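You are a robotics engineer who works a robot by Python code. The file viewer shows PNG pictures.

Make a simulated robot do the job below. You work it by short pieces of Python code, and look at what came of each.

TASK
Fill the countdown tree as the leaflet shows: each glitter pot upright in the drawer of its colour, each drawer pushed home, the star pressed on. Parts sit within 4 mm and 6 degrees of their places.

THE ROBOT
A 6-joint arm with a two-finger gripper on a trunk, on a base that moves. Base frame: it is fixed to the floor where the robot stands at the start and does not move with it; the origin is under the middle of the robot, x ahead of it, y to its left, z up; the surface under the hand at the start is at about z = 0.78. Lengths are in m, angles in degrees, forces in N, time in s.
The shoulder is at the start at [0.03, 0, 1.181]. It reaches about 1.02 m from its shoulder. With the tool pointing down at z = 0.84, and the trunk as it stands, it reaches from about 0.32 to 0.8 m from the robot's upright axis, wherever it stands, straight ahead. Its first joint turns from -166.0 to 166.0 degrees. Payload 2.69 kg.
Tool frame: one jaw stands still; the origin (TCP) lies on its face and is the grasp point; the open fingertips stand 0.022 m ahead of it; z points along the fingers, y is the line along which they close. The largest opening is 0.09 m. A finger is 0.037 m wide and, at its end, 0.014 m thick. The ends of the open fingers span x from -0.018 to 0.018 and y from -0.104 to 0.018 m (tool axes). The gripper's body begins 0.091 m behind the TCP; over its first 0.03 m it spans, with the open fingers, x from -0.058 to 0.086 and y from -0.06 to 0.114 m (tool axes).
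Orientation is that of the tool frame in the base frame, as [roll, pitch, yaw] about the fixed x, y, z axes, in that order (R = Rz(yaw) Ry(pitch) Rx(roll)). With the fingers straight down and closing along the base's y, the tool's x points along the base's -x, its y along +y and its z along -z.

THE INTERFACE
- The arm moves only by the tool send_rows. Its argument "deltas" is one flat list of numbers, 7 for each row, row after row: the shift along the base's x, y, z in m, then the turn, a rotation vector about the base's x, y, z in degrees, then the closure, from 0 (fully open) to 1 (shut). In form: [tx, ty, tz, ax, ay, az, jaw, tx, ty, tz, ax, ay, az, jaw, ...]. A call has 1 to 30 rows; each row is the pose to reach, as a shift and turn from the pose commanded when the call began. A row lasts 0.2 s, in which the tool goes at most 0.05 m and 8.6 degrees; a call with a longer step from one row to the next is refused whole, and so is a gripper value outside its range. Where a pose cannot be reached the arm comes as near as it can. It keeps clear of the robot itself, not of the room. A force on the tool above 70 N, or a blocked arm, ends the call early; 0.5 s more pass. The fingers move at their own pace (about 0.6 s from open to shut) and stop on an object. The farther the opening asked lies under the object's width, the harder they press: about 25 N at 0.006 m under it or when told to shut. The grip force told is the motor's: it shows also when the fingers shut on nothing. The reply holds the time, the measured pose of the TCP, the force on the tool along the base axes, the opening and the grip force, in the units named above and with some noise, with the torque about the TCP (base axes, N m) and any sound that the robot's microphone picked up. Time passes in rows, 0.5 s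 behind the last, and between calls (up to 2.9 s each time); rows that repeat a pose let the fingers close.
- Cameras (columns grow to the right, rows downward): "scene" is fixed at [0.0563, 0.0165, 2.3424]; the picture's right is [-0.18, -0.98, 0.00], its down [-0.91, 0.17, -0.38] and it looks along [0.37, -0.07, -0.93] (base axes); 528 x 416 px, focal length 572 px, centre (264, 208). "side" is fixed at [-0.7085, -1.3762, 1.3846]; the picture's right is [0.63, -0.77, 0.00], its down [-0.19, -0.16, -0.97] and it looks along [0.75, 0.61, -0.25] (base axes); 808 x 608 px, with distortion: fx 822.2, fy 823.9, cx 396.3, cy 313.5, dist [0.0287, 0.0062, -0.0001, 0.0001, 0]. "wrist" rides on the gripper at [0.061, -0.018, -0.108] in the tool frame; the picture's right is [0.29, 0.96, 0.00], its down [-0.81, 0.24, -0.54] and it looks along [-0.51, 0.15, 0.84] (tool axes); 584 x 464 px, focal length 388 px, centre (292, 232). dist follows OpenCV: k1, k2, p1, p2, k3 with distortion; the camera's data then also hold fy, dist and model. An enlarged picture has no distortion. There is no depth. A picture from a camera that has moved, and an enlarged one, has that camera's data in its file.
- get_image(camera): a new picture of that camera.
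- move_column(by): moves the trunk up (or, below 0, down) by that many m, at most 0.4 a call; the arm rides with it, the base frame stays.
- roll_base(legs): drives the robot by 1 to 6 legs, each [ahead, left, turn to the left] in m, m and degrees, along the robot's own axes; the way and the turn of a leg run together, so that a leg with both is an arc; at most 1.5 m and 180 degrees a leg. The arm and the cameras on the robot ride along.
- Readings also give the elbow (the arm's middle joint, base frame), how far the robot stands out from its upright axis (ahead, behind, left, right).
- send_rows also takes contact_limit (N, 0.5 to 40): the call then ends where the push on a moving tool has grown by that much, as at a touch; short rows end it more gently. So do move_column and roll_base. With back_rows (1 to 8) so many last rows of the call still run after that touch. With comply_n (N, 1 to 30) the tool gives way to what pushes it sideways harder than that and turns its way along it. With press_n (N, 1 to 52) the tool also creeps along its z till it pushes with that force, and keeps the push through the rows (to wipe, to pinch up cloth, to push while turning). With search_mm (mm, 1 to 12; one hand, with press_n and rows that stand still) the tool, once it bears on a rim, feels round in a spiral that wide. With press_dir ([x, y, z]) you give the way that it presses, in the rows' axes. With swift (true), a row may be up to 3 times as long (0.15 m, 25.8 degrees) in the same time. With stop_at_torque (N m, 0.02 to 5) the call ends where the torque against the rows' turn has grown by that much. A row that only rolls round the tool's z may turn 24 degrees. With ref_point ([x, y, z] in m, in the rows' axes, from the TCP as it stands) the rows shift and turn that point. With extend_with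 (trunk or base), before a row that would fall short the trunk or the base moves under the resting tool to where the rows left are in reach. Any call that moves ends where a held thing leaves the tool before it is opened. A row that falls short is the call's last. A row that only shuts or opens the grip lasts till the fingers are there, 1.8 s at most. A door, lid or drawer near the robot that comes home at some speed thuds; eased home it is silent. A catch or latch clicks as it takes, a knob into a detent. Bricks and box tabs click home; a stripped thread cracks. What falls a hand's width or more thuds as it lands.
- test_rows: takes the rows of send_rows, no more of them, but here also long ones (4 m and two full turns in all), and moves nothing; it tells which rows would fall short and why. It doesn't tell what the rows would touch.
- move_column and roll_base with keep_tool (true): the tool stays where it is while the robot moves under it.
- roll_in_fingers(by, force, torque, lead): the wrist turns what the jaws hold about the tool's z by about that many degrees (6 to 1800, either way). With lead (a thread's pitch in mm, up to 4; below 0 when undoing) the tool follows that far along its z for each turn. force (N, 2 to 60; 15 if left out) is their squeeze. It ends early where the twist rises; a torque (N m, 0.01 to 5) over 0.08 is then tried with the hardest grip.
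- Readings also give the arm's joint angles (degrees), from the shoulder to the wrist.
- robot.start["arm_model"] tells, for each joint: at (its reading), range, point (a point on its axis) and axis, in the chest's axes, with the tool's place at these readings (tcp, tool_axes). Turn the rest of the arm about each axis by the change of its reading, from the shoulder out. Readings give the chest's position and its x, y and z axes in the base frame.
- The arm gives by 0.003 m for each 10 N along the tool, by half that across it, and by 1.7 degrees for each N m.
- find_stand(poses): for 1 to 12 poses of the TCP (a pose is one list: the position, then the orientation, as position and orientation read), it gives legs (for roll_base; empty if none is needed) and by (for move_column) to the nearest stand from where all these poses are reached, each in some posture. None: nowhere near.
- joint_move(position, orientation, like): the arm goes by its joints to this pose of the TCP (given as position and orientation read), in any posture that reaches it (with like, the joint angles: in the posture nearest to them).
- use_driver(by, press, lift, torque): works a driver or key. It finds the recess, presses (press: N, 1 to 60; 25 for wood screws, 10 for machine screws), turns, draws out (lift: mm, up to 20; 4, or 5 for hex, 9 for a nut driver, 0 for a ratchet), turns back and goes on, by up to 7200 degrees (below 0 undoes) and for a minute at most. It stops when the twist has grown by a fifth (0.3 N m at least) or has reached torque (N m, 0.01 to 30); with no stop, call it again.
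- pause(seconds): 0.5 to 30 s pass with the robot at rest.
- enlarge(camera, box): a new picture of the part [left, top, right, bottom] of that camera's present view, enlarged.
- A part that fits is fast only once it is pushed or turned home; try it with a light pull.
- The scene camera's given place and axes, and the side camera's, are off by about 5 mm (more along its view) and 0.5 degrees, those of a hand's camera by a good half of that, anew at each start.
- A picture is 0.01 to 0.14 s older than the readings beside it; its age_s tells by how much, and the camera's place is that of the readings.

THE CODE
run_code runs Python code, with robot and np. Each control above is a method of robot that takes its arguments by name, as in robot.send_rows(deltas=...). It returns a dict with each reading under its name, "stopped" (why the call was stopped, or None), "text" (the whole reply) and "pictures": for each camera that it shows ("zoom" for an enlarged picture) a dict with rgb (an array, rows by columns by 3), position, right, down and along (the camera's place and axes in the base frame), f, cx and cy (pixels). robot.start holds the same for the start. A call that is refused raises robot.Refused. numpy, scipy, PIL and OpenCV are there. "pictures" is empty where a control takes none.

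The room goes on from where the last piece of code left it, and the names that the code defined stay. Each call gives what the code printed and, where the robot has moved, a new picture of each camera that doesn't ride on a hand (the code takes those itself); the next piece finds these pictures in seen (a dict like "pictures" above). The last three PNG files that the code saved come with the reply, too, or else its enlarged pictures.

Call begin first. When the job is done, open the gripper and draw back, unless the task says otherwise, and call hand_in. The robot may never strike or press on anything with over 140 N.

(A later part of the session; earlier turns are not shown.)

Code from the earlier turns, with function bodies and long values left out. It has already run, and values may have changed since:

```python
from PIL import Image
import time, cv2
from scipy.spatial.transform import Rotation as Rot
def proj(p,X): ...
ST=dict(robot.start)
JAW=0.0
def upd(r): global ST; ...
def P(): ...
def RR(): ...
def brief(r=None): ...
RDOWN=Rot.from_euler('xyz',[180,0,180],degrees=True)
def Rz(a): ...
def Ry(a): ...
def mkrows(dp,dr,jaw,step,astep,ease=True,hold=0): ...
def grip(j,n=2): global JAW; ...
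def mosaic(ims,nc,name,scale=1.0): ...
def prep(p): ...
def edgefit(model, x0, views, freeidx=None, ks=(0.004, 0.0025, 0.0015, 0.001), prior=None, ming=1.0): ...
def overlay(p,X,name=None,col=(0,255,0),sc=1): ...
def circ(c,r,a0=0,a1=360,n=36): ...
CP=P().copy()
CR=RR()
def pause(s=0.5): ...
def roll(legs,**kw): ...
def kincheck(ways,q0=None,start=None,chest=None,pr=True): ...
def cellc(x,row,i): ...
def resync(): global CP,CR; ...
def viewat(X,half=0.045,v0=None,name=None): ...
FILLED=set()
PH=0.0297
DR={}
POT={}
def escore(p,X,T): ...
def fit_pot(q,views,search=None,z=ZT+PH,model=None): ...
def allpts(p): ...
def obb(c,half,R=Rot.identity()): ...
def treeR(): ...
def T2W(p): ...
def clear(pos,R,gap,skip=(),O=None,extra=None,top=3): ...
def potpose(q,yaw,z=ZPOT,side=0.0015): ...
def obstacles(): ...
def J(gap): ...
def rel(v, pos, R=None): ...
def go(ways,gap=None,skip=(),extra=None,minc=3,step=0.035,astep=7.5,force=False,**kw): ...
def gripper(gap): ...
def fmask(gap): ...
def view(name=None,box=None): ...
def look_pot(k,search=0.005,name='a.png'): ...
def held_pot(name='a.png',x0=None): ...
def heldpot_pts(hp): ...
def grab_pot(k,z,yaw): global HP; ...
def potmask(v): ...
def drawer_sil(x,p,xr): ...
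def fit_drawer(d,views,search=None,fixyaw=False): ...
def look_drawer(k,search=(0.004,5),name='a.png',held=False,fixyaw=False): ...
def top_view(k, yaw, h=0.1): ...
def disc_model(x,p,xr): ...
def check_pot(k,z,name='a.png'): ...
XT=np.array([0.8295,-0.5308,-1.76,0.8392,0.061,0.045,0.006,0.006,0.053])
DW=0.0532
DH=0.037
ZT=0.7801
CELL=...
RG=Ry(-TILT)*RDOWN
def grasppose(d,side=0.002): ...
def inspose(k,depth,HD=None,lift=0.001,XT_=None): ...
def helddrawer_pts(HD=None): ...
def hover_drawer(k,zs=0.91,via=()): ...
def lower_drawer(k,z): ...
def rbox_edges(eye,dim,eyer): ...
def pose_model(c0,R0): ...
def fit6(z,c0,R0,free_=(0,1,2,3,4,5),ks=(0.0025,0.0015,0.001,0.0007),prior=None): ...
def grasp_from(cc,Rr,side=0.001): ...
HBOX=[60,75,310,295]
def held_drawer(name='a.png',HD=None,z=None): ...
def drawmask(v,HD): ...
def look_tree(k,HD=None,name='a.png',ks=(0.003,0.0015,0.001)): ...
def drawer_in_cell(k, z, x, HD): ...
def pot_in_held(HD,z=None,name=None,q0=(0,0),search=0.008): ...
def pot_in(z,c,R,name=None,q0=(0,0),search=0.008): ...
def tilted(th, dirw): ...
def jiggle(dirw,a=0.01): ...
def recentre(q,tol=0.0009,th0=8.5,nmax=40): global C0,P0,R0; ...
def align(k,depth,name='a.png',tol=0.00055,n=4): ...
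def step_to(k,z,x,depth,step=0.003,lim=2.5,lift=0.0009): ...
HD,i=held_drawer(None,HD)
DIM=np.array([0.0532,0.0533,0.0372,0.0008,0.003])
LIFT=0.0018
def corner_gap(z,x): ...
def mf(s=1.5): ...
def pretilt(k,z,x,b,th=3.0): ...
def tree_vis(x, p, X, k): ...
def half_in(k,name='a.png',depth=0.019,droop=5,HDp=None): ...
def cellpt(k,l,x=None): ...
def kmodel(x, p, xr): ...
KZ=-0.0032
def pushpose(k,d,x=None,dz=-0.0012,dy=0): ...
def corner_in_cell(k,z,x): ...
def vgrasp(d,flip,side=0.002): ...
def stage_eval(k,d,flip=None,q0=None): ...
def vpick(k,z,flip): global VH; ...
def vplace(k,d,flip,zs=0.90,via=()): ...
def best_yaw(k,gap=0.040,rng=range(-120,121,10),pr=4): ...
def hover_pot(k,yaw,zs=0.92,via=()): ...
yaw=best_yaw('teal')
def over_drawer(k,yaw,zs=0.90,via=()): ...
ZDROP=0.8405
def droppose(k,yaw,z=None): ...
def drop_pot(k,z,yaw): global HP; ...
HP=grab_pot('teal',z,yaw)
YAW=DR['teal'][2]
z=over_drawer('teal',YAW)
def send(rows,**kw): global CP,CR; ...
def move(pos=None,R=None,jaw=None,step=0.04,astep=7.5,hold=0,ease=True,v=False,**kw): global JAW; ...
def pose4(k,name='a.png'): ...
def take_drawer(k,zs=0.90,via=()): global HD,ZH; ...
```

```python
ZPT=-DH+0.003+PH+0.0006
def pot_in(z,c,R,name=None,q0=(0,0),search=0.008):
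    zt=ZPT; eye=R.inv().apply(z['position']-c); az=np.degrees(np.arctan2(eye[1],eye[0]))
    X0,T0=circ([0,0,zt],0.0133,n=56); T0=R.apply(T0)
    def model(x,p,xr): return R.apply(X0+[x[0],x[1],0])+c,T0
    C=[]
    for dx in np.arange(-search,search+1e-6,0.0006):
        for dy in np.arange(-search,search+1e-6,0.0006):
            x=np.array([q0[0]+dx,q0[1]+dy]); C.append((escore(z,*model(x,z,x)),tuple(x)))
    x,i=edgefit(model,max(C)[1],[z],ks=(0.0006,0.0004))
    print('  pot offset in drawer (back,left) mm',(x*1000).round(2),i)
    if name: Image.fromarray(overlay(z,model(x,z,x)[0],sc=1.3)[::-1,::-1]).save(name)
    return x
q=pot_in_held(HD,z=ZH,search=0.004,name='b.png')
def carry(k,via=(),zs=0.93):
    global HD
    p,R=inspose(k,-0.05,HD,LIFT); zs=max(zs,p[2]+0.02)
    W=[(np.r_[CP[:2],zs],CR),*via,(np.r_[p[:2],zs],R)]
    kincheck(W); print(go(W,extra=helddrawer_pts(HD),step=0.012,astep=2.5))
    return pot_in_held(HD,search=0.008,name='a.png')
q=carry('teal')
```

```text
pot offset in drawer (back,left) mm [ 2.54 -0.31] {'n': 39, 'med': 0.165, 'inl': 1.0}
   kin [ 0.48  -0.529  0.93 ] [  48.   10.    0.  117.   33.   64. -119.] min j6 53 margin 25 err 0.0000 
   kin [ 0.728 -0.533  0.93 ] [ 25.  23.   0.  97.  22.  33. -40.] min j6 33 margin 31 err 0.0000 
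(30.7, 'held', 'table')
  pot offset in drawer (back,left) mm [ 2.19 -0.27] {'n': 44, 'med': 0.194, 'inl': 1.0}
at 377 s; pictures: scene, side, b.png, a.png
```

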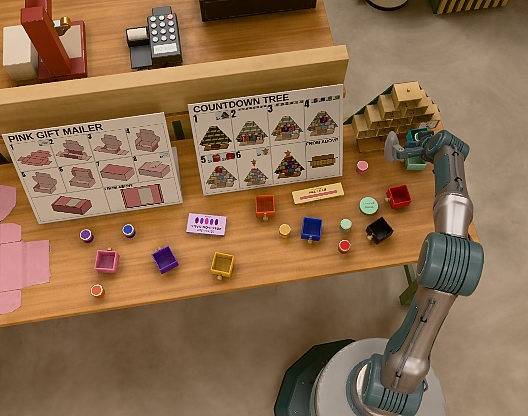

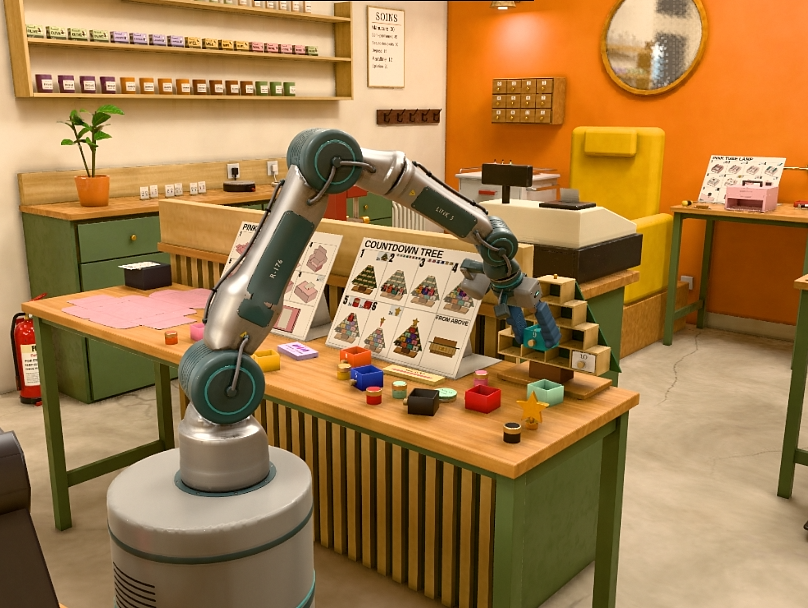

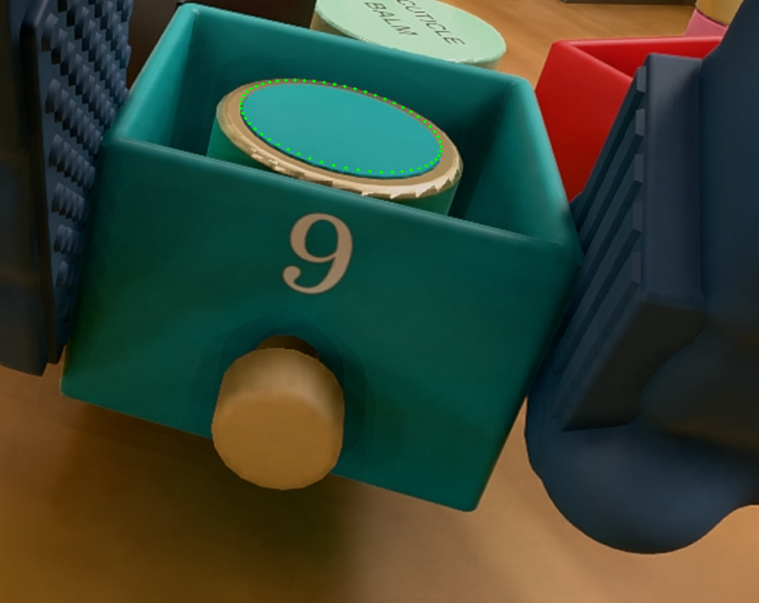

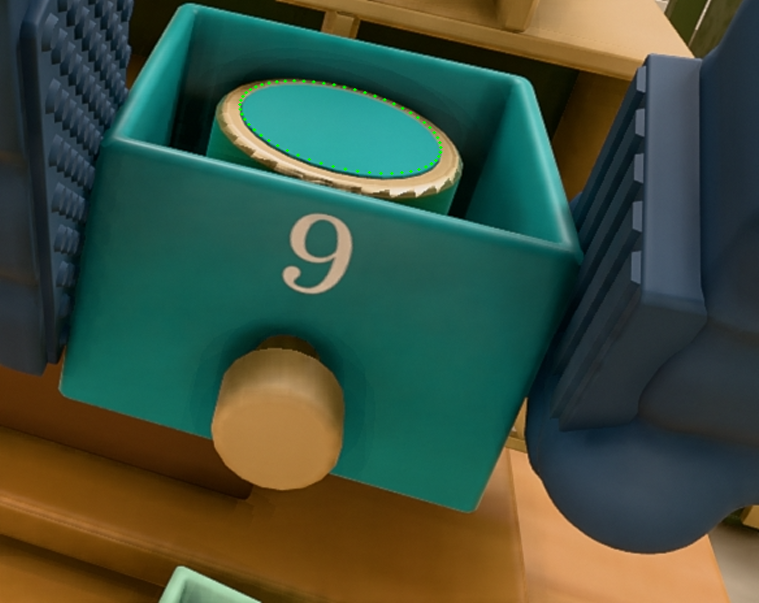

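```python
_ob2=obstacles
def obstacles():
    O=_ob2()
    for (r,i) in FILLED:
        O['tk%d%d'%(r,i)]=obb(T2W([-0.0075,cellc(XT,r,i),XT[3]+r*XT[5]+DH/2+KZ]),[0.0078,0.007,0.007],treeR())
    return O
def pot_shift(z0,z1):
    c=z0['tp']+z0['tR'].apply(HD[0]); R=z0['tR']*HD[1]
    X=R.apply(circ([0,0,ZPT],0.0165)[0])+c; uv=proj(z0,X); lo=uv.min(0).astype(int); hi=uv.max(0).astype(int)
    m=np.zeros(z0['rgb'].shape[:2],np.uint8); cv2.fillConvexPoly(m,uv.astype(np.int32),1)
    def g(z):
        a=prep(z); return np.sqrt(sum(cv2.Sobel(a[...,k],cv2.CV_32F,1,0)**2+cv2.Sobel(a[...,k],cv2.CV_32F,0,1)**2 for k in range(3)))**0.5
    A=g(z0)[lo[1]:hi[1],lo[0]:hi[0]]; B=cv2.copyMakeBorder(g(z1),60,60,60,60,cv2.BORDER_REPLICATE)[lo[1]:hi[1]+120,lo[0]:hi[0]+120]
    S=cv2.matchTemplate(B,A,cv2.TM_CCOEFF_NORMED,mask=m[lo[1]:hi[1],lo[0]:hi[0]]); j=np.unravel_index(np.nanargmax(S),S.shape); d=np.array([j[1]-60,j[0]-60.])
    o=R.apply([0,0,ZPT])+c; Jm=np.stack([proj(z0,o+R.apply(e)*0.001)[0]-proj(z0,o)[0] for e in ([1,0,0],[0,1,0])],1)
    s=np.linalg.solve(Jm,d); print('  pot shift since the grasp mm',s.round(2),'score %.2f'%np.nanmax(S)); return s/1000
pot_shift(ZH,view(box=HBOX))
BY=0.0003
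def step_to(k,z,x,depth,step=0.003,lim=2.5,dy=0,dz=0):
    x=x.copy(); x[2]=XT[2]+np.clip(x[2]-XT[2],-0.2,0.2) if abs(x[2]-XT[2])<0.7 else x[2]
    p,R=inspose(k,depth,HD,LIFT+dz,x); p=p+Rz(x[2]).apply([0,BY+dy,0])
    dR=R*z['tR'].inv()
    if np.degrees(dR.magnitude())<0.6 or depth>0:
        back=HD[0]+HD[1].apply([DW/2,0,-DH/2]); p=p+R.apply(back)-z['tR'].apply(back); dR=Rot.identity()
    return move(rel(z,p),dR*CR,step=step,astep=1,contact_limit=lim)
def align(k,depth,name='a.png',tol=0.0006,n=5):
    for it in range(n):
        z,x,inf=look_tree(k,HD,name=name); b,a=drawer_in_cell(k,z,x,HD)
        if inf['n']<20 or inf['inl']<0.75: raise RuntimeError('tree fit poor')
        if abs(b[1]-BY)<tol and abs(b[2]-(LIFT-0.001))<tol and abs(b[0]-depth)<0.002 and np.abs(a).max()<0.8: break
        if it==n-1: break
        step_to(k,z,x,depth)
    return z,x,b,a
def insert(k):
    global HD
    p,R=inspose(k,-0.006,HD,LIFT)
    print(go([(p+Rz(XT[2]).apply([-0.025,0,0.004]),R),(p,R)],extra=helddrawer_pts(HD),step=0.008,astep=2,minc=2))
    pot_shift(ZH,view(box=HBOX))
    z,x,b,a=align(k,-0.004); dy=dz=0
    for it in range(4):
        r=step_to(k,z,x,0.008,step=0.002,dy=dy,dz=dz)
        z,x,inf=look_tree(k,HD); b,a=drawer_in_cell(k,z,x,HD); F=Rz(x[2]).inv().apply(mf())+[0,0,0.5]
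        if b[0]>0.004: break
        dy+=np.clip(F[1],-1,1)*0.0005; dz+=np.clip(F[2],-1,1)*0.0005; print('  retry with',dy,dz)
        move(CP+Rz(XT[2]).apply([-0.003,0,0]),step=0.002); z,x,inf=look_tree(k,HD); b,a=drawer_in_cell(k,z,x,HD)
    else: raise RuntimeError('will not enter')
    g=corner_gap(z,x); dep=b[0]-g-0.0025
    print('  final depth %.1f'%(dep*1000),clear(*inspose(k,dep,HD,LIFT),0.061,top=3))
    return z,x,dep
z,x,dep=insert('teal')
```

```text
pot shift since the grasp mm [0. 0.] score 0.95
(6.0, 'held', 'tree0')
  pot shift since the grasp mm [0. 0.] score 0.92
tree [ 0.8296 -0.5306 -1.5362  0.8393] vs XT mm [0.1 0.2 0.1] yaw 0.22 {'n': 103, 'med': 0.068, 'inl': 1.0} tp-CP [ 2.2 -0.9 -0.9]
  back face in cell mm [-3.91 -0.96  0.32] deg [-0.45 -0.29 -0.11]
tree [ 0.8299 -0.5311 -1.4737  0.8403] vs XT mm [ 0.4 -0.3  1.1] yaw 0.29 {'n': 91, 'med': 0.047, 'inl': 1.0} tp-CP [ 3.  -1.4  0.1]
  back face in cell mm [-3.48  0.32  0.66] deg [-0.48 -0.24 -0.12]
tree [ 0.8308 -0.5315 -1.5387  0.8381] vs XT mm [ 1.3 -0.7 -1.1] yaw 0.22 {'n': 90, 'med': 0.035, 'inl': 1.0} tp-CP [ 3.3 -1.7 -1.6]
  back face in cell mm [7.31 0.23 1.3 ] deg [-0.48 -0.23 -0.16]
  mean force [-0.14, 0.01, -0.73]
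  finger corner to face mm -16.9
  final depth 21.7 [(2.6, 'fix', 'tree0'), (6.1, 'mov', 'tk03'), (6.2, 'mov', 'tree0')]
at 387 s; pictures: scene, side, a.png
```

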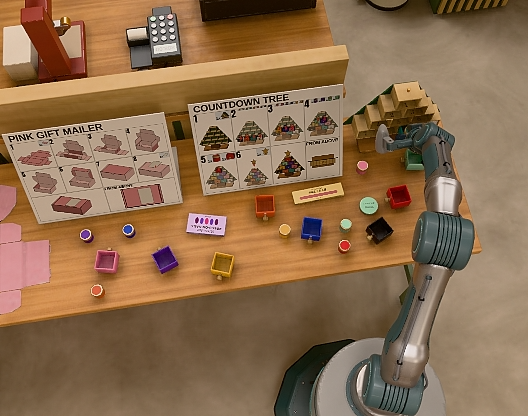

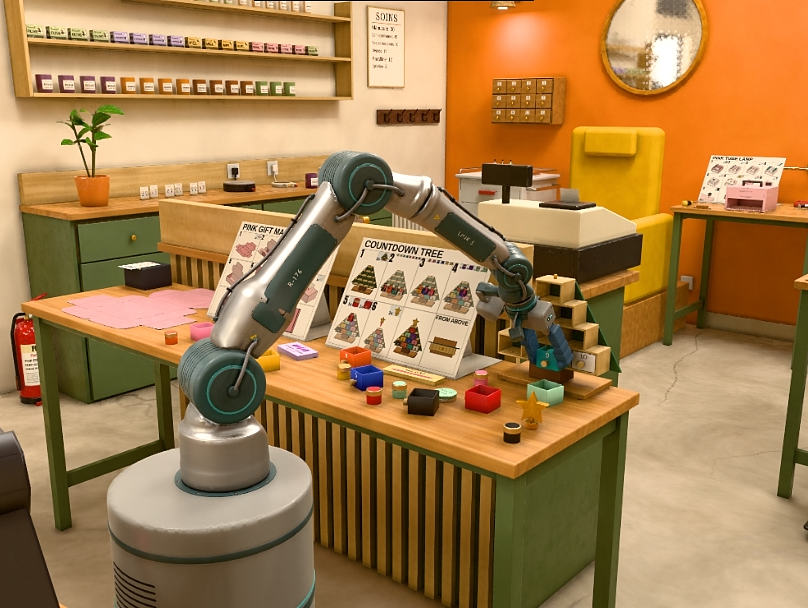

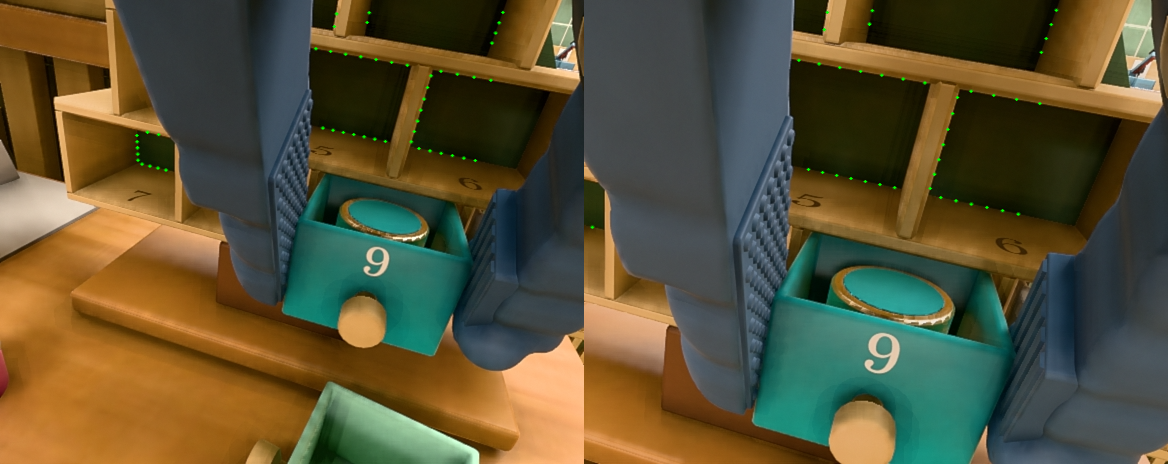

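```python
def release(k,z,x,dep):
    r=step_to(k,z,x,dep,step=0.002)
    z,x,inf=look_tree(k,HD,name='b.png'); b,a=drawer_in_cell(k,z,x,HD); corner_gap(z,x); mf()
    if b[0]<0.0165: raise RuntimeError('not deep enough')
    pretilt(k,z,x,b,2.5)
    grip(J(0.0565),2); grip(J(0.060),2); Rt=Rz(XT[2])
    move(CP+Rt.apply([-0.001,0.0025,0]),step=0.002)
    move(CP+Rt.apply([-0.035,0,0.014]),step=0.005,contact_limit=3)
    if ST['stopped']: raise RuntimeError('touched on the way back')
    FILLED.add(CELL[k])
    print(go([(cellpt(k,[-0.07,0.03,0.06]),Rt*Ry(-12)*RDOWN)],step=0.012,astep=4))
    return half_in(k,depth=b[0]-0.001,droop=4)
def half_in(k,name='a.png',depth=0.019,droop=4):
    z,x,inf=look_tree(k,None,name=None); r,i=CELL[k]; Rt=Rz(x[2])
    if inf['n']<15 or np.abs((x-XT)[[0,1,3]]).max()>0.003: x=XT.copy(); Rt=Rz(x[2]); print('  (tree fit unsure, using XT)')
    R0=Rt*Ry(-droop); piv=Rt.apply([0.0015,cellc(x,r,i),x[3]+r*x[5]])+[x[0],x[1],0]
    c0=piv+R0.apply([depth-0.0015-DW/2,0,DH]); zz=viewat(c0+R0.apply([-0.012,0,-0.015]),0.042)
    m0=pose_model(c0,R0); VV={}
    def m(xx,p,xr):
        key=xr.tobytes()
        if key not in VV: VV[key]=tree_vis(x,p,m0(xr,p,xr)[0],k)
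        X,T=m0(xx,p,xr); return X[VV[key]],T[VV[key]]
    def prior(xx):
        R=R0*Rot.from_rotvec(xx[3:6],degrees=True); c=c0+R0.apply(xx[:3]); l=R.inv().apply(piv-c)
        return np.r_[(l[2]+DH)*1000*1,xx[3]*2,xx[5]*0.3]
    xx,inf=edgefit(m,np.r_[np.zeros(6),DIM],[zz],freeidx=range(6),ks=(0.003,0.002,0.001,0.0007),prior=prior)
    R=R0*Rot.from_rotvec(xx[3:6],degrees=True); c=c0+R0.apply(xx[:3])
    kn=Rt.inv().apply(c+R.apply([-DW/2-0.015,0,-DH/2])-[x[0],x[1],0])-[0,cellc(x,r,i),x[3]+r*x[5]+DH/2]
    print('  half in: knob face mm',(kn*1000).round(1),'deg',(Rt.inv()*R).as_rotvec(degrees=True).round(1),inf)
    X0,T0=circ([0,0,ZPT-0.0003],0.0133,n=60); T0=R.apply(T0)
    def pm(q,p,qr): return R.apply(X0+[q[0],q[1],0])+c,T0
    C=[(escore(zz,*pm((dx,dy),zz,None)),(dx,dy)) for dx in np.arange(-0.006,0.0061,0.0006) for dy in np.arange(-0.005,0.0051,0.0006)]
    q,inf=edgefit(pm,max(C)[1],[zz],ks=(0.0007,0.0005)); print('  pot offset mm',(q*1000).round(1),inf)
    if name: Image.fromarray(overlay(zz,np.vstack([m(xx,zz,xx)[0],pm(q,zz,q)[0]]),sc=1.4)[::-1,::-1]).save(name)
    return z,x,kn,q
z,x,kn,q=release('teal',z,x,dep)
```

```text
tree [ 0.8302 -0.5303 -1.5927  0.8385] vs XT mm [ 0.7  0.5 -0.7] yaw 0.17 {'n': 98, 'med': 0.077, 'inl': 1.0} tp-CP [ 2.1 -0.7 -1.5]
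  back face in cell mm [21.18  0.18  0.66] deg [-0.47 -0.35 -0.08]
  finger corner to face mm -3.1
  mean force [-0.15, -0.38, 0.89]
(40.1, 'fix', 'tk02')
tree [ 0.8292 -0.5312 -1.6083  0.839 ] vs XT mm [-0.3 -0.4 -0.2] yaw 0.15 {'n': 102, 'med': 0.094, 'inl': 1.0} tp-CP [ 2.8 -1.4 -1.2]
  half in: knob face mm [-46.6  -1.2  -1.3] deg [-0.  -3.   0.9] {'n': 80, 'med': 0.048, 'inl': 0.99}
  pot offset mm [ 1.2 -0.3] {'n': 51, 'med': 0.037, 'inl': 1.0}
at 400 s; pictures: scene, side, b.png, a.png
```

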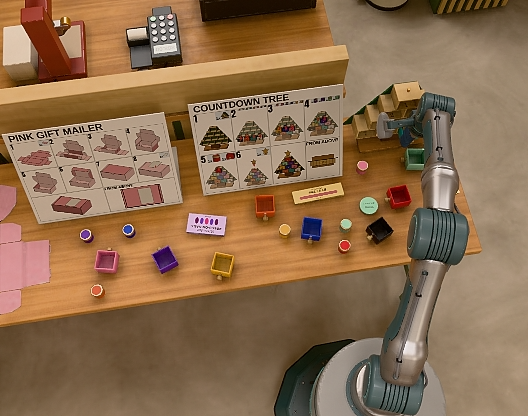

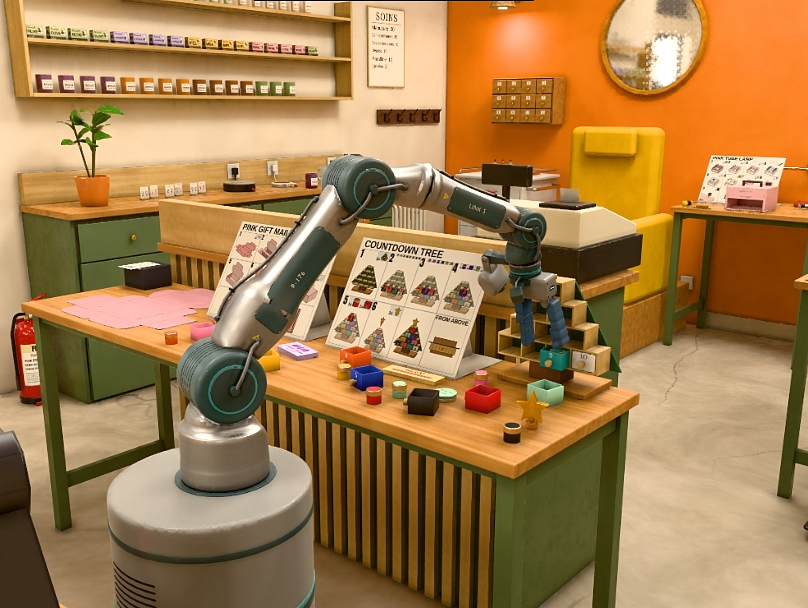

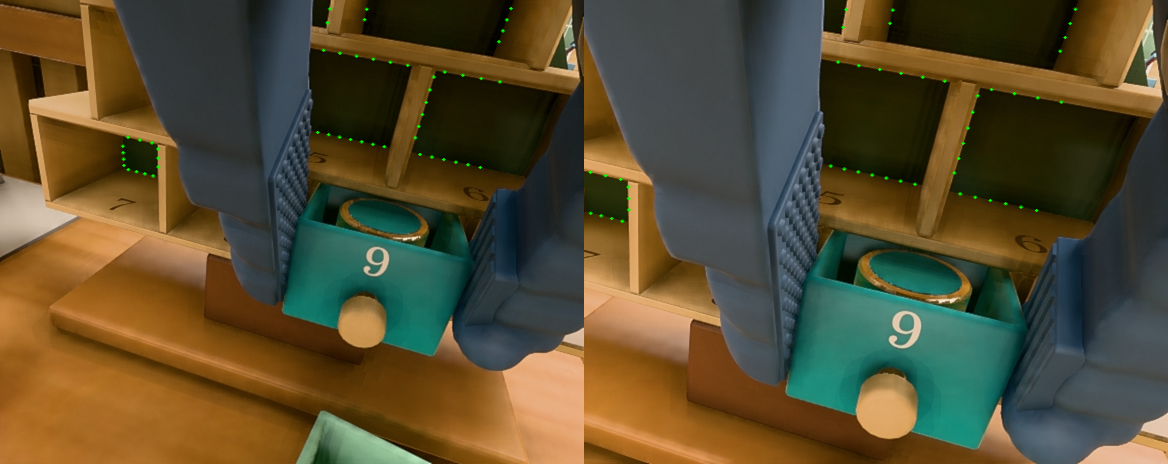

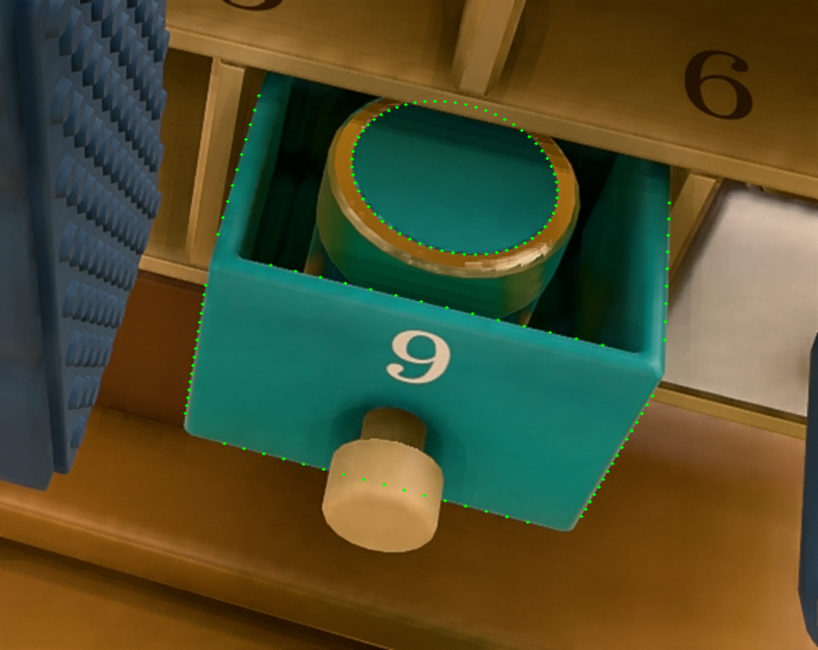

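```python
def tree_or_xt(k,name=None):
    z,x,inf=look_tree(k,None,name=name)
    if inf['n']<20 or inf['inl']<0.8 or np.abs((x-XT)[[0,1,3]]).max()>0.003 or abs(x[2]-XT[2])>0.8: x=XT.copy(); print('  (using XT)')
    return z,x
def push_home(k,kn,lim=1.8):
    Rt=Rz(XT[2]); d0=min(kn[0]-0.010,-0.05); p,R=pushpose(k,d0,dz=-0.0008)
    print(go([(p+Rt.apply([-0.005,0,0.04]),R),(p,R)],gap=0.014,step=0.012,astep=4))
    z,x=tree_or_xt(k); corner_in_cell(k,z,x)
    move(rel(z,pushpose(k,-0.017,x,dz=-0.0005)[0]),step=0.003,contact_limit=2.5)
    if ST['stopped']: raise RuntimeError('stopped early')
    z,x=tree_or_xt(k); c_=corner_in_cell(k,z,x)
    r=move(CP+Rt.apply([-0.0085-c_[0],0,0]),step=0.0004,ease=False,contact_limit=lim,v=True); hit=bool(r['stopped'])
    z,x=tree_or_xt(k); corner_in_cell(k,z,x); mf()
    move(CP+Rt.apply([-0.015,0,0]),step=0.004); grip(J(0.07))
    go([(cellpt(k,[-0.075,0.03,0.05]),Rt*Ry(-12)*RDOWN)],step=0.012,astep=4)
    z,x=tree_or_xt(k); zz=viewat(cellpt(k,[0,-0.015,0]),0.045); Image.fromarray(cv2.resize(zz['rgb'],None,fx=1.4,fy=1.4)[::-1,::-1]).save('a.png')
    print('felt the back:',hit)
push_home('teal',kn)
```

```text
(18.1, 'fix', 'd_mint')
tree [ 0.8291 -0.5305 -1.6645  0.8404] vs XT mm [-0.4  0.3  1.2] yaw 0.10 {'n': 62, 'med': 0.105, 'inl': 1.0} tp-CP [ 1.5 -0.5  0.4]
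  corner vs knob axis mm [-54.8  -0.6  -1.7]
tree [ 0.8299 -0.53   -1.5678  0.8382] vs XT mm [ 0.4  0.8 -1. ] yaw 0.19 {'n': 61, 'med': 0.072, 'inl': 1.0} tp-CP [ 1.8  0.9 -1.7]
  corner vs knob axis mm [-17.6   1.   -0.4]
STOP: stopped in row 11: the force on the tool changed by as much 
t=412.8 p=[0.788, -0.5637, 0.8642] o=[-179.8, 29.8, 178.5] F=[-0.2, -0.4, -0.4] M=[-0.02, 0.04, -0.02] gap=0.0145 gf=0.0 stop=stopped in row 11: the force on the tool changed by as much as was asked; the commanded pose now lies on the row's line, as far along as the tool got
tree [ 0.8294 -0.5307 -1.7434  0.8399] vs XT mm [-0.1  0.1  0.7] yaw 0.02 {'n': 65, 'med': 0.047, 'inl': 1.0} tp-CP [-0.1  0.2 -0.2]
  corner vs knob axis mm [-13.8   1.2  -0.5]
  mean force [-0.41, -0.05, 0.1]
tree [ 0.8304 -0.5296 -1.6061  0.8391] vs XT mm [ 0.9  1.2 -0.1] yaw 0.15 {'n': 102, 'med': 0.091, 'inl': 1.0} tp-CP [ 0.6 -0.2 -0.1]
felt the back: True
at 420 s; pictures: scene, side, a.png
```

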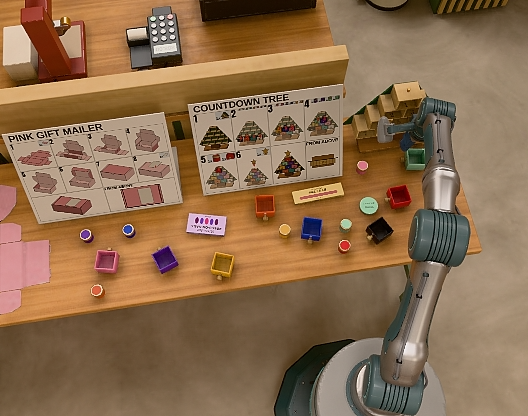

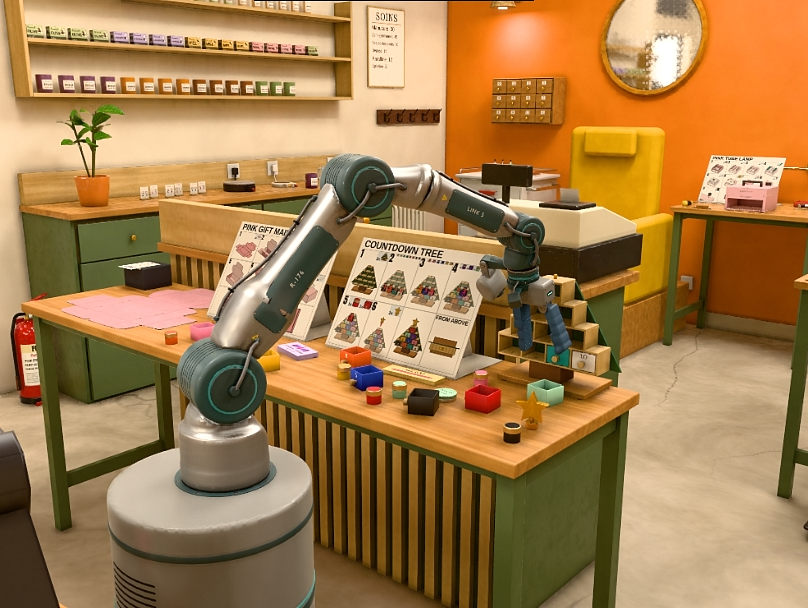

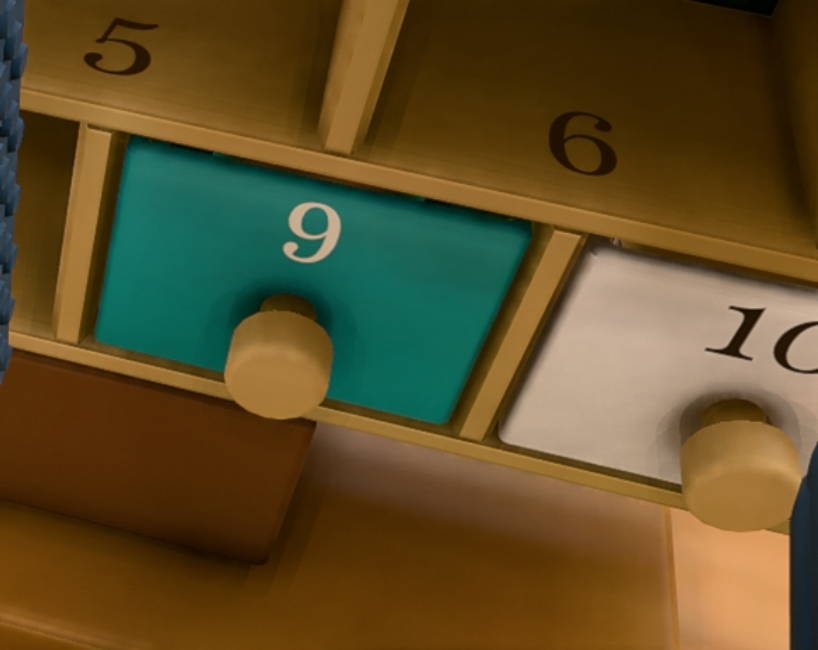

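```python
def base_to(x,y):
    bx,by,h=ST['robot x, y, heading']; d=Rz(-h).apply([x-bx,y-by,0])
    if np.linalg.norm(d)<0.02: return
    assert CP[2]>0.93 and CP[0]+(x-bx)<0.66
    roll([[float(d[0]),float(d[1]),float(-h) if abs(h)>0.7 else 0.0]])
go([(np.r_[CP[:2]-[0.03,0],0.96],CR),([0.56,-0.30,0.98],RDOWN)],step=0.03)
base_to(0.09,0.0)
SV=[]
for pos,R in [([0.55,0.12,1.0],Ry(5)*RDOWN),([0.58,0.38,1.0],Ry(5)*RDOWN)]:
    go([(pos,R)],gap=0.09); pause(); SV.append(view())
for k,vs in [('yellow',[0]),('purple',[0]),('pink',[1])]:
    DR[k],i=fit_drawer(DR[k],[SV[j] for j in vs],(0.005,17.5)); print(k,DR[k],i)
for k in ['orange','blue','purple']:
    POT[k],i=fit_pot(POT[k],SV[1:],0.007); print(k,POT[k],i)
mosaic([overlay(v,allpts(v))[::-1,::-1] for v in SV],2,'a.png',1.3)
```

```text
[0.091, 0.0038, -0.1] t=426.3 p=[0.5612, 0.0065, 0.9797] o=[179.8, 0.1, 179.8] F=[-1.2, -0.2, 1.0] M=[0.01, -0.02, -0.01] gap=0.0703 gf=0.1 stop=None
yellow [  0.5306   0.046  -22.9506] {'n': 95, 'med': 0.129, 'inl': 0.97}
purple [   0.5743    0.2023 -160.402 ] {'n': 79, 'med': 0.173, 'inl': 1.0}
pink [  0.5954   0.3637 165.7145] {'n': 92, 'med': 0.026, 'inl': 1.0}
orange [0.5168 0.3959] {'n': 54, 'med': 0.112, 'inl': 0.93}
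blue [0.6758 0.2961] {'n': 82, 'med': 0.128, 'inl': 0.98}
purple [0.6848 0.4139] {'n': 11, 'med': 0.313, 'inl': 0.73}
at 432 s; pictures: scene, side, a.png
```

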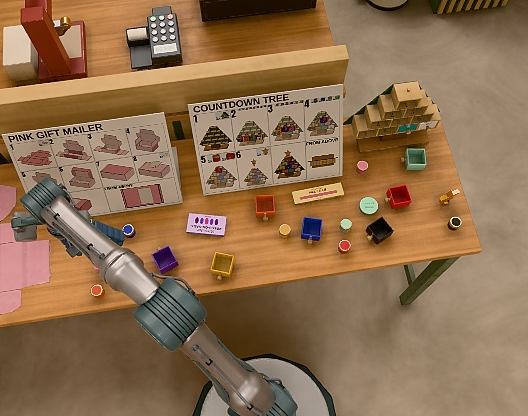

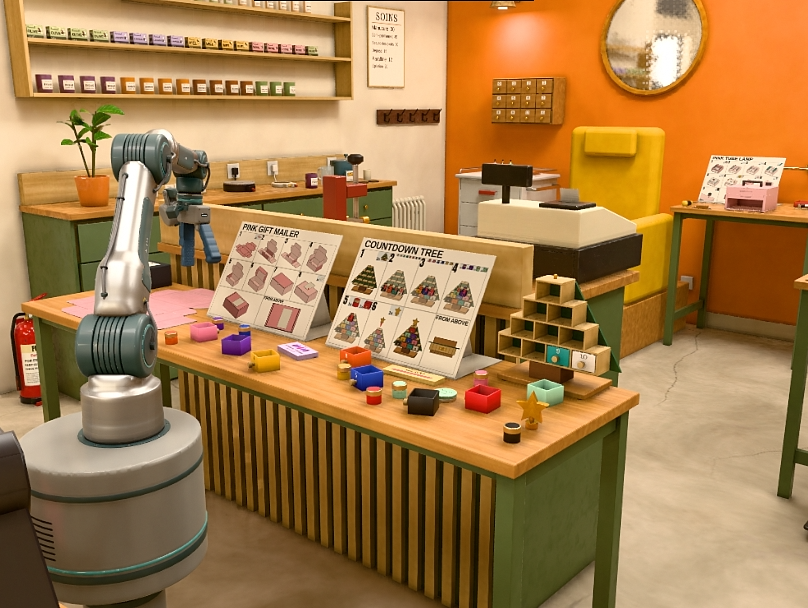

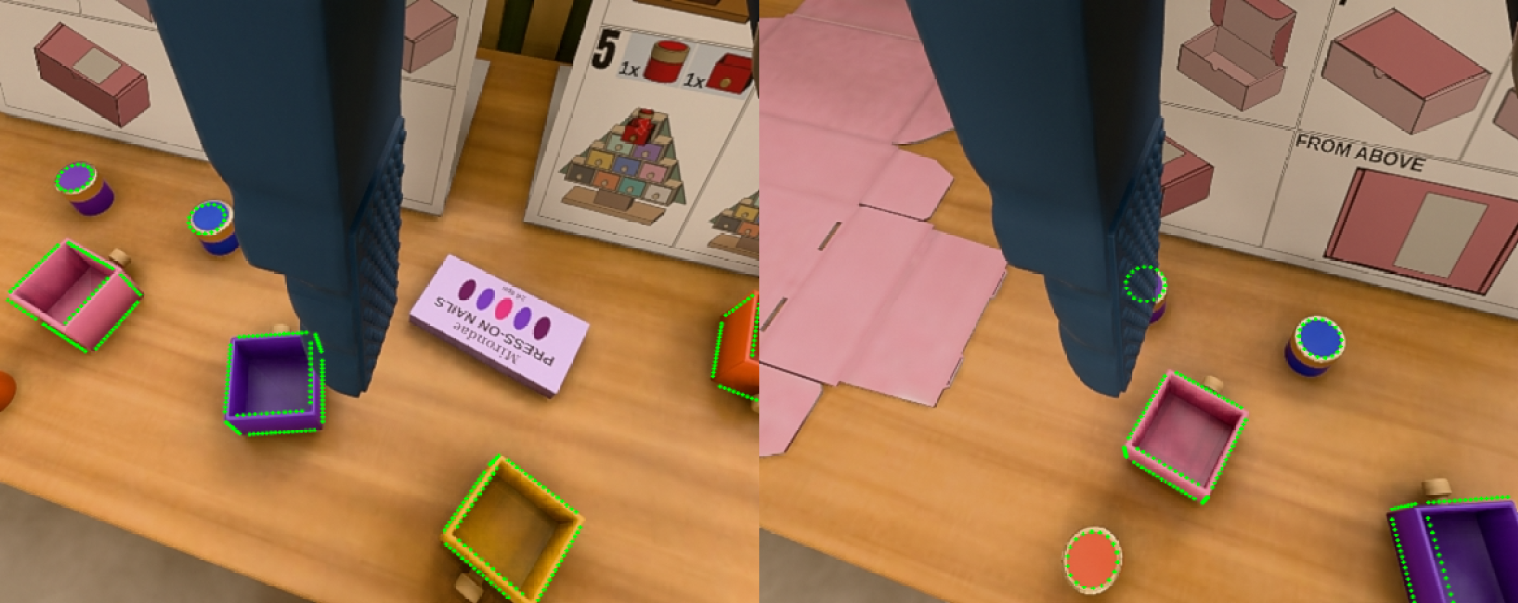

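```python
yaw=best_yaw('orange',pr=2)
z=hover_pot('orange',yaw); zP=z
HP=grab_pot('orange',z,yaw)
YAW=DR['orange'][2]
print(clear(*droppose('orange',YAW),0.034,skip=('d_orange',)))
z=over_drawer('orange',YAW,via=[(np.array([0.58,0.05,0.91]),RDOWN)])
```

```text
0 (27.7, 'mov', 'd_pink')
   -10 (35.9, 'mov', 'd_pink')
(15.3, 'fix', 'p_orange')
pot orange [0.5174 0.3953] {'n': 81, 'med': 0.133, 'inl': 0.95} moved [ 0.0006 -0.0007] tp-CP [ 0.0005  0.0011 -0.0019] in tool [-0.0001 -0.0191  0.0353]
pot orange [0.5167 0.3947] {'n': 75, 'med': 0.089, 'inl': 1.0} moved [-0.0006 -0.0005] tp-CP [-0.001  -0.0003  0.0001] in tool [-0.0009 -0.0164  0.0052]
pot orange [0.5154 0.3962] {'n': 76, 'med': 0.182, 'inl': 0.92} moved [-0.0014  0.0015] tp-CP [-0.0016  0.0009 -0.0019] in tool [ 0.0007 -0.0171  0.0012]
t=442.5 p=[0.5157, 0.412, 0.8122] o=[-179.7, -0.2, 179.7] F=[0.6, -0.8, 1.8] M=[-0.03, 0.0, 0.01] gap=0.0315 gf=11.8 stop=None
held pot [-0.0001 -0.0154  0.0027  0.2668  0.0332] {'n': 71, 'med': 0.077, 'inl': 1.0}
[(17.5, 'fix', 'k_orange'), (25.2, 'mov', 'k_orange'), (38.4, 'fix', 'table')]
(13.0, 'held', 'd_orange')
drawer orange [ 0.6817 -0.1025 -8.3514] {'n': 52, 'med': 0.103, 'inl': 0.98} moved [0.0007 0.0004 0.    ] tp-CP [-0.0012  0.0001  0.0011] in tool [-0.002  -0.0153  0.0466]
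at 453 s; pictures: scene, side, a.png, b.png
```

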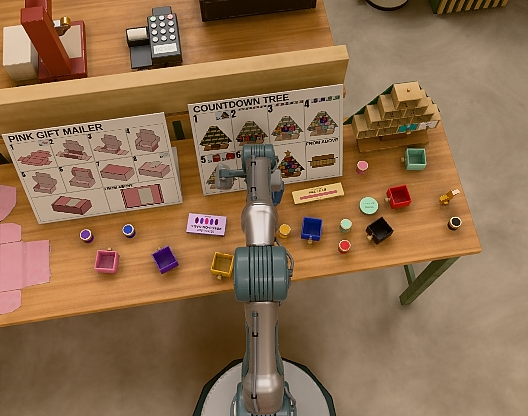

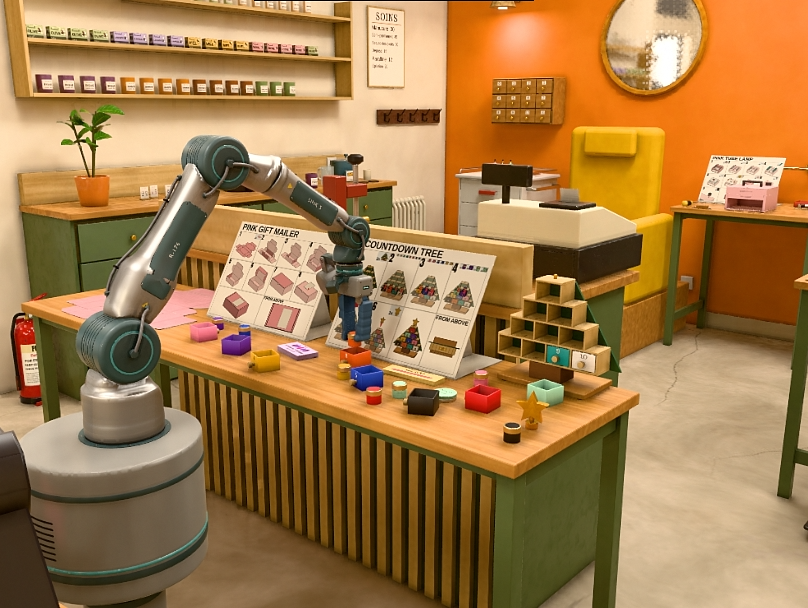

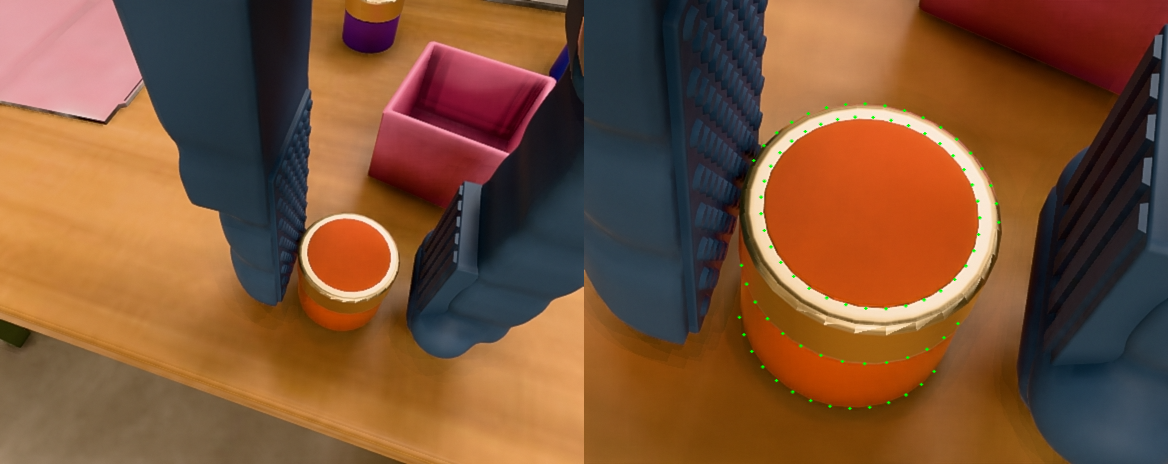

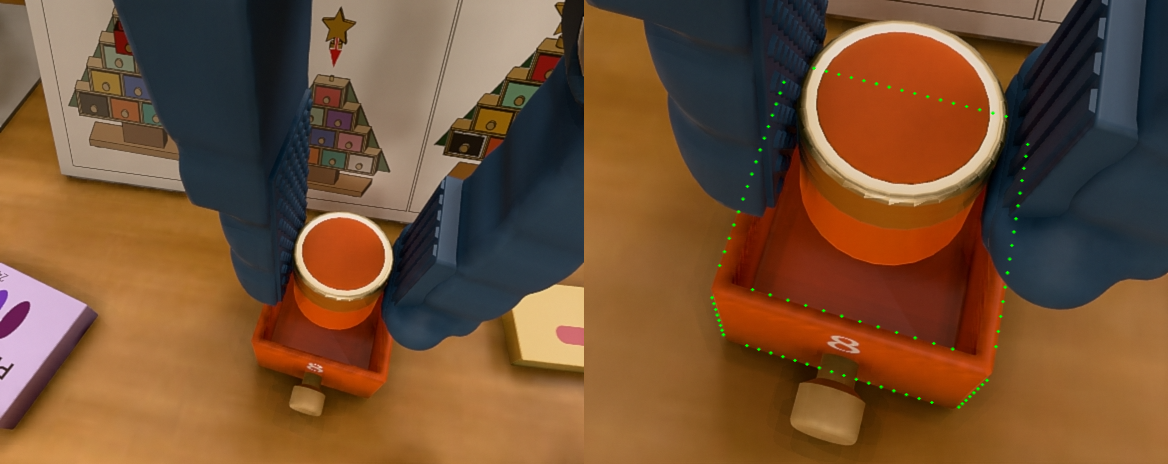

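```python
print(clear(*top_view('orange',YAW),0.07))
off=drop_pot('orange',z,YAW)
```

```text
[(21.4, 'hous', 'leaflet'), (37.3, 'fix', 'd_orange'), (44.8, 'fix', 'leaflet')]
held pot [-0.     -0.0154  0.0024  0.2538 -0.0438] {'n': 71, 'med': 0.074, 'inl': 1.0}
STOP: stopped in row 7: the force on the tool changed by as much a
drawer orange [ 0.6815 -0.1023 -8.3514] {'n': 48, 'med': 0.1, 'inl': 1.0} moved [-0.0002  0.0002  0.    ] tp-CP [-0.0018  0.0007  0.0009] in tool [-0.0001 -0.0162  0.0231]
t=457.0 p=[0.6842, -0.0851, 0.8396] o=[-179.8, -0.2, 171.4] F=[0.4, 0.9, 0.7] M=[0.05, 0.05, 0.02] gap=0.0336 gf=0.0 stop=None
drawer orange [ 0.6824 -0.1014 -8.3113] {'n': 64, 'med': 0.051, 'inl': 1.0} moved [0.0009 0.0009 0.0401] tp-CP [-0.0012  0.0003 -0.0006] in tool [ 0.0134 -0.0336  0.0637]
pot in drawer orange offset mm [ 0.6 -1.2] {'n': 72, 'med': 0.05, 'inl': 0.97}
at 460 s; pictures: scene, side, b.png, a.png
```

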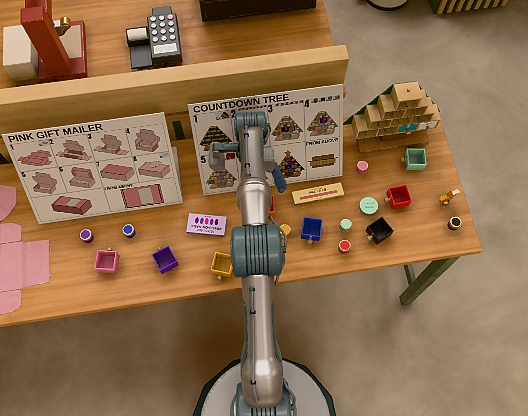

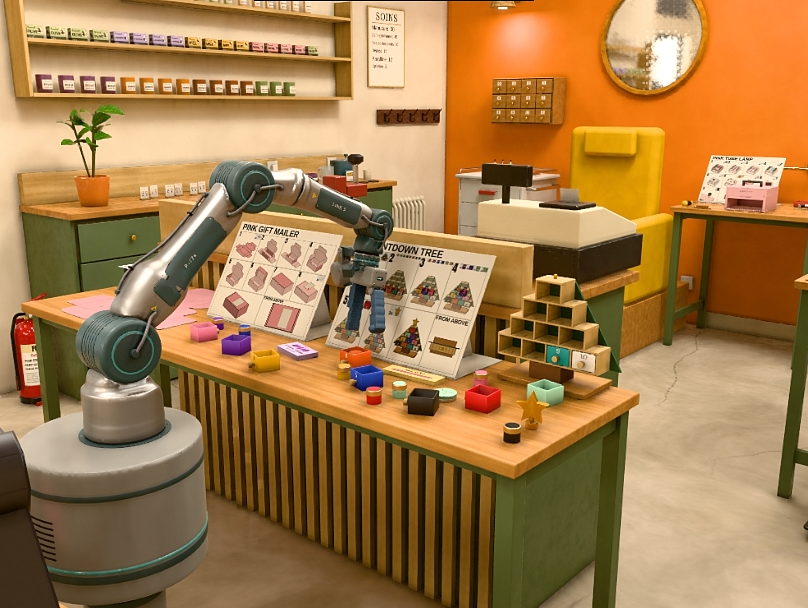

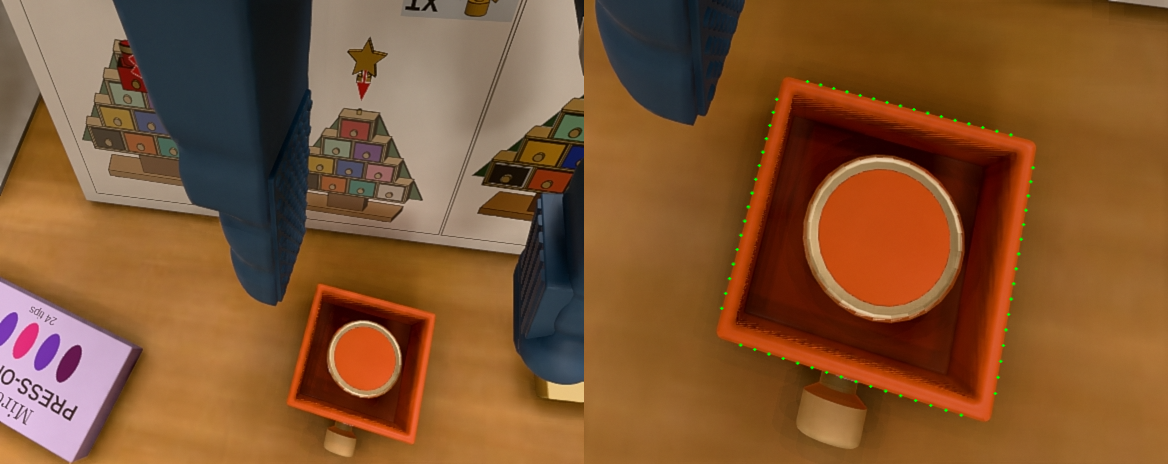

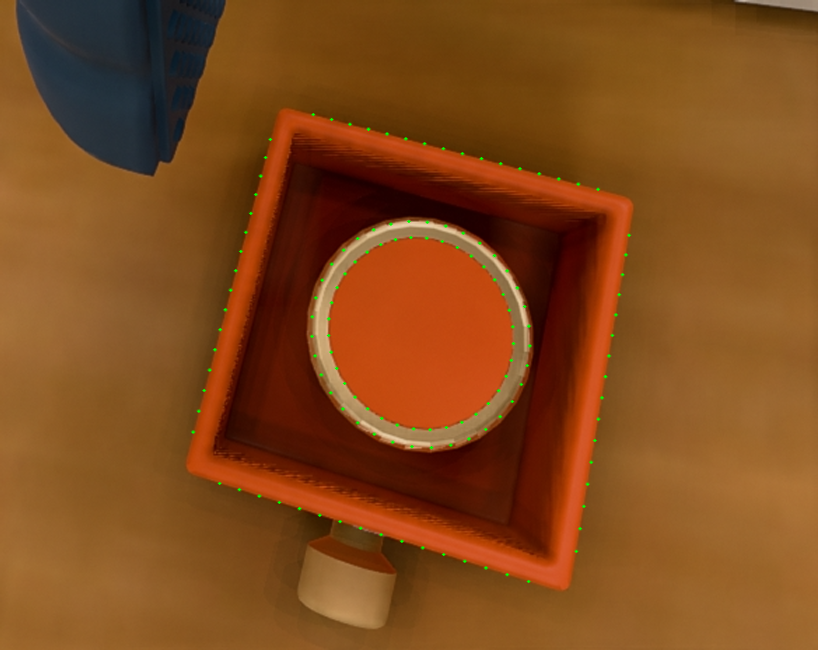

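```python
go([([0.60,-0.04,0.96],RDOWN)],step=0.03)
base_to(0.07,-0.30)
q=take_drawer('orange')
q=carry('orange',via=[(np.array([0.67,-0.33,0.93]),Rz(-5)*RG)]); pot_shift(ZH,view(box=HBOX))
```

```text
[0.0771, -0.3056, 0.2] t=464.4 p=[0.5802, -0.3429, 0.9606] o=[179.7, 0.1, -179.8] F=[0.6, 0.6, -0.1] M=[-0.01, -0.01, -0.02] gap=0.0704 gf=0.1 stop=None
(8.3, 'fix', 'd_orange')
drawer orange shift [-0.1 -1.1 -0.5] -0.11 {'n': 106, 'med': 0.103, 'inl': 1.0} tool vs grasp mm [-1.9  2.2 41.1] [-0.15 -0.17  0.11]
[(15.1, 'mov', 'p_yellow'), (40.3, 'mov', 'files')]
drawer orange shift [-0.5 -1.4  0.5] -0.18 {'n': 91, 'med': 0.061, 'inl': 1.0} tool vs grasp mm [0.9 2.4 2. ] [-0.14 -0.18  0.11]
drawer orange shift [-0.8 -1.5  0.1] -0.39 {'n': 81, 'med': 0.048, 'inl': 1.0} tool vs grasp mm [ 1.3  0.4 -0.2] [-0.1  -0.18  0.38]
drawer orange shift [-0.9 -1.3 -1. ] -0.16 {'n': 87, 'med': 0.059, 'inl': 1.0} tool vs grasp mm [-0.7  1.5  0.3] [-0.08 -0.13  0.25]
t=479.2 p=[0.6606, -0.0714, 0.8109] o=[-180.0, 29.8, 171.6] F=[-0.1, 0.1, -0.1] M=[0.0, -0.01, 0.01] gap=0.0536 gf=24.2 stop=None
held drawer: off nominal mm [0.5  0.49 0.37] deg [-0.08 -0.09 -1.04] {'n': 69, 'med': 0.062, 'inl': 1.0}
  pot offset in drawer (back,left) mm [ 2.03 -2.2 ] {'n': 37, 'med': 0.178, 'inl': 1.0}
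   kin [ 0.662 -0.07   0.93 ] [-29.  19.   0. 104. -30.  37.  59.] min j6 27 margin 38 err 0.0000 
   kin [ 0.67 -0.33  0.93] [  3.  12.   0. 114.  -3.  24.   5.] min j6 24 margin 33 err 0.0000 
   kin [ 0.73  -0.472  0.93 ] [ 19.  23.   0.  98.  17.  32. -30.] min j6 24 margin 34 err 0.0000 
(30.1, 'held', 'table')
  pot offset in drawer (back,left) mm [ 1.04 -2.04] {'n': 47, 'med': 0.168, 'inl': 1.0}
  pot shift since the grasp mm [0. 0.] score 0.98
at 495 s; pictures: scene, side, b.png, a.png
```

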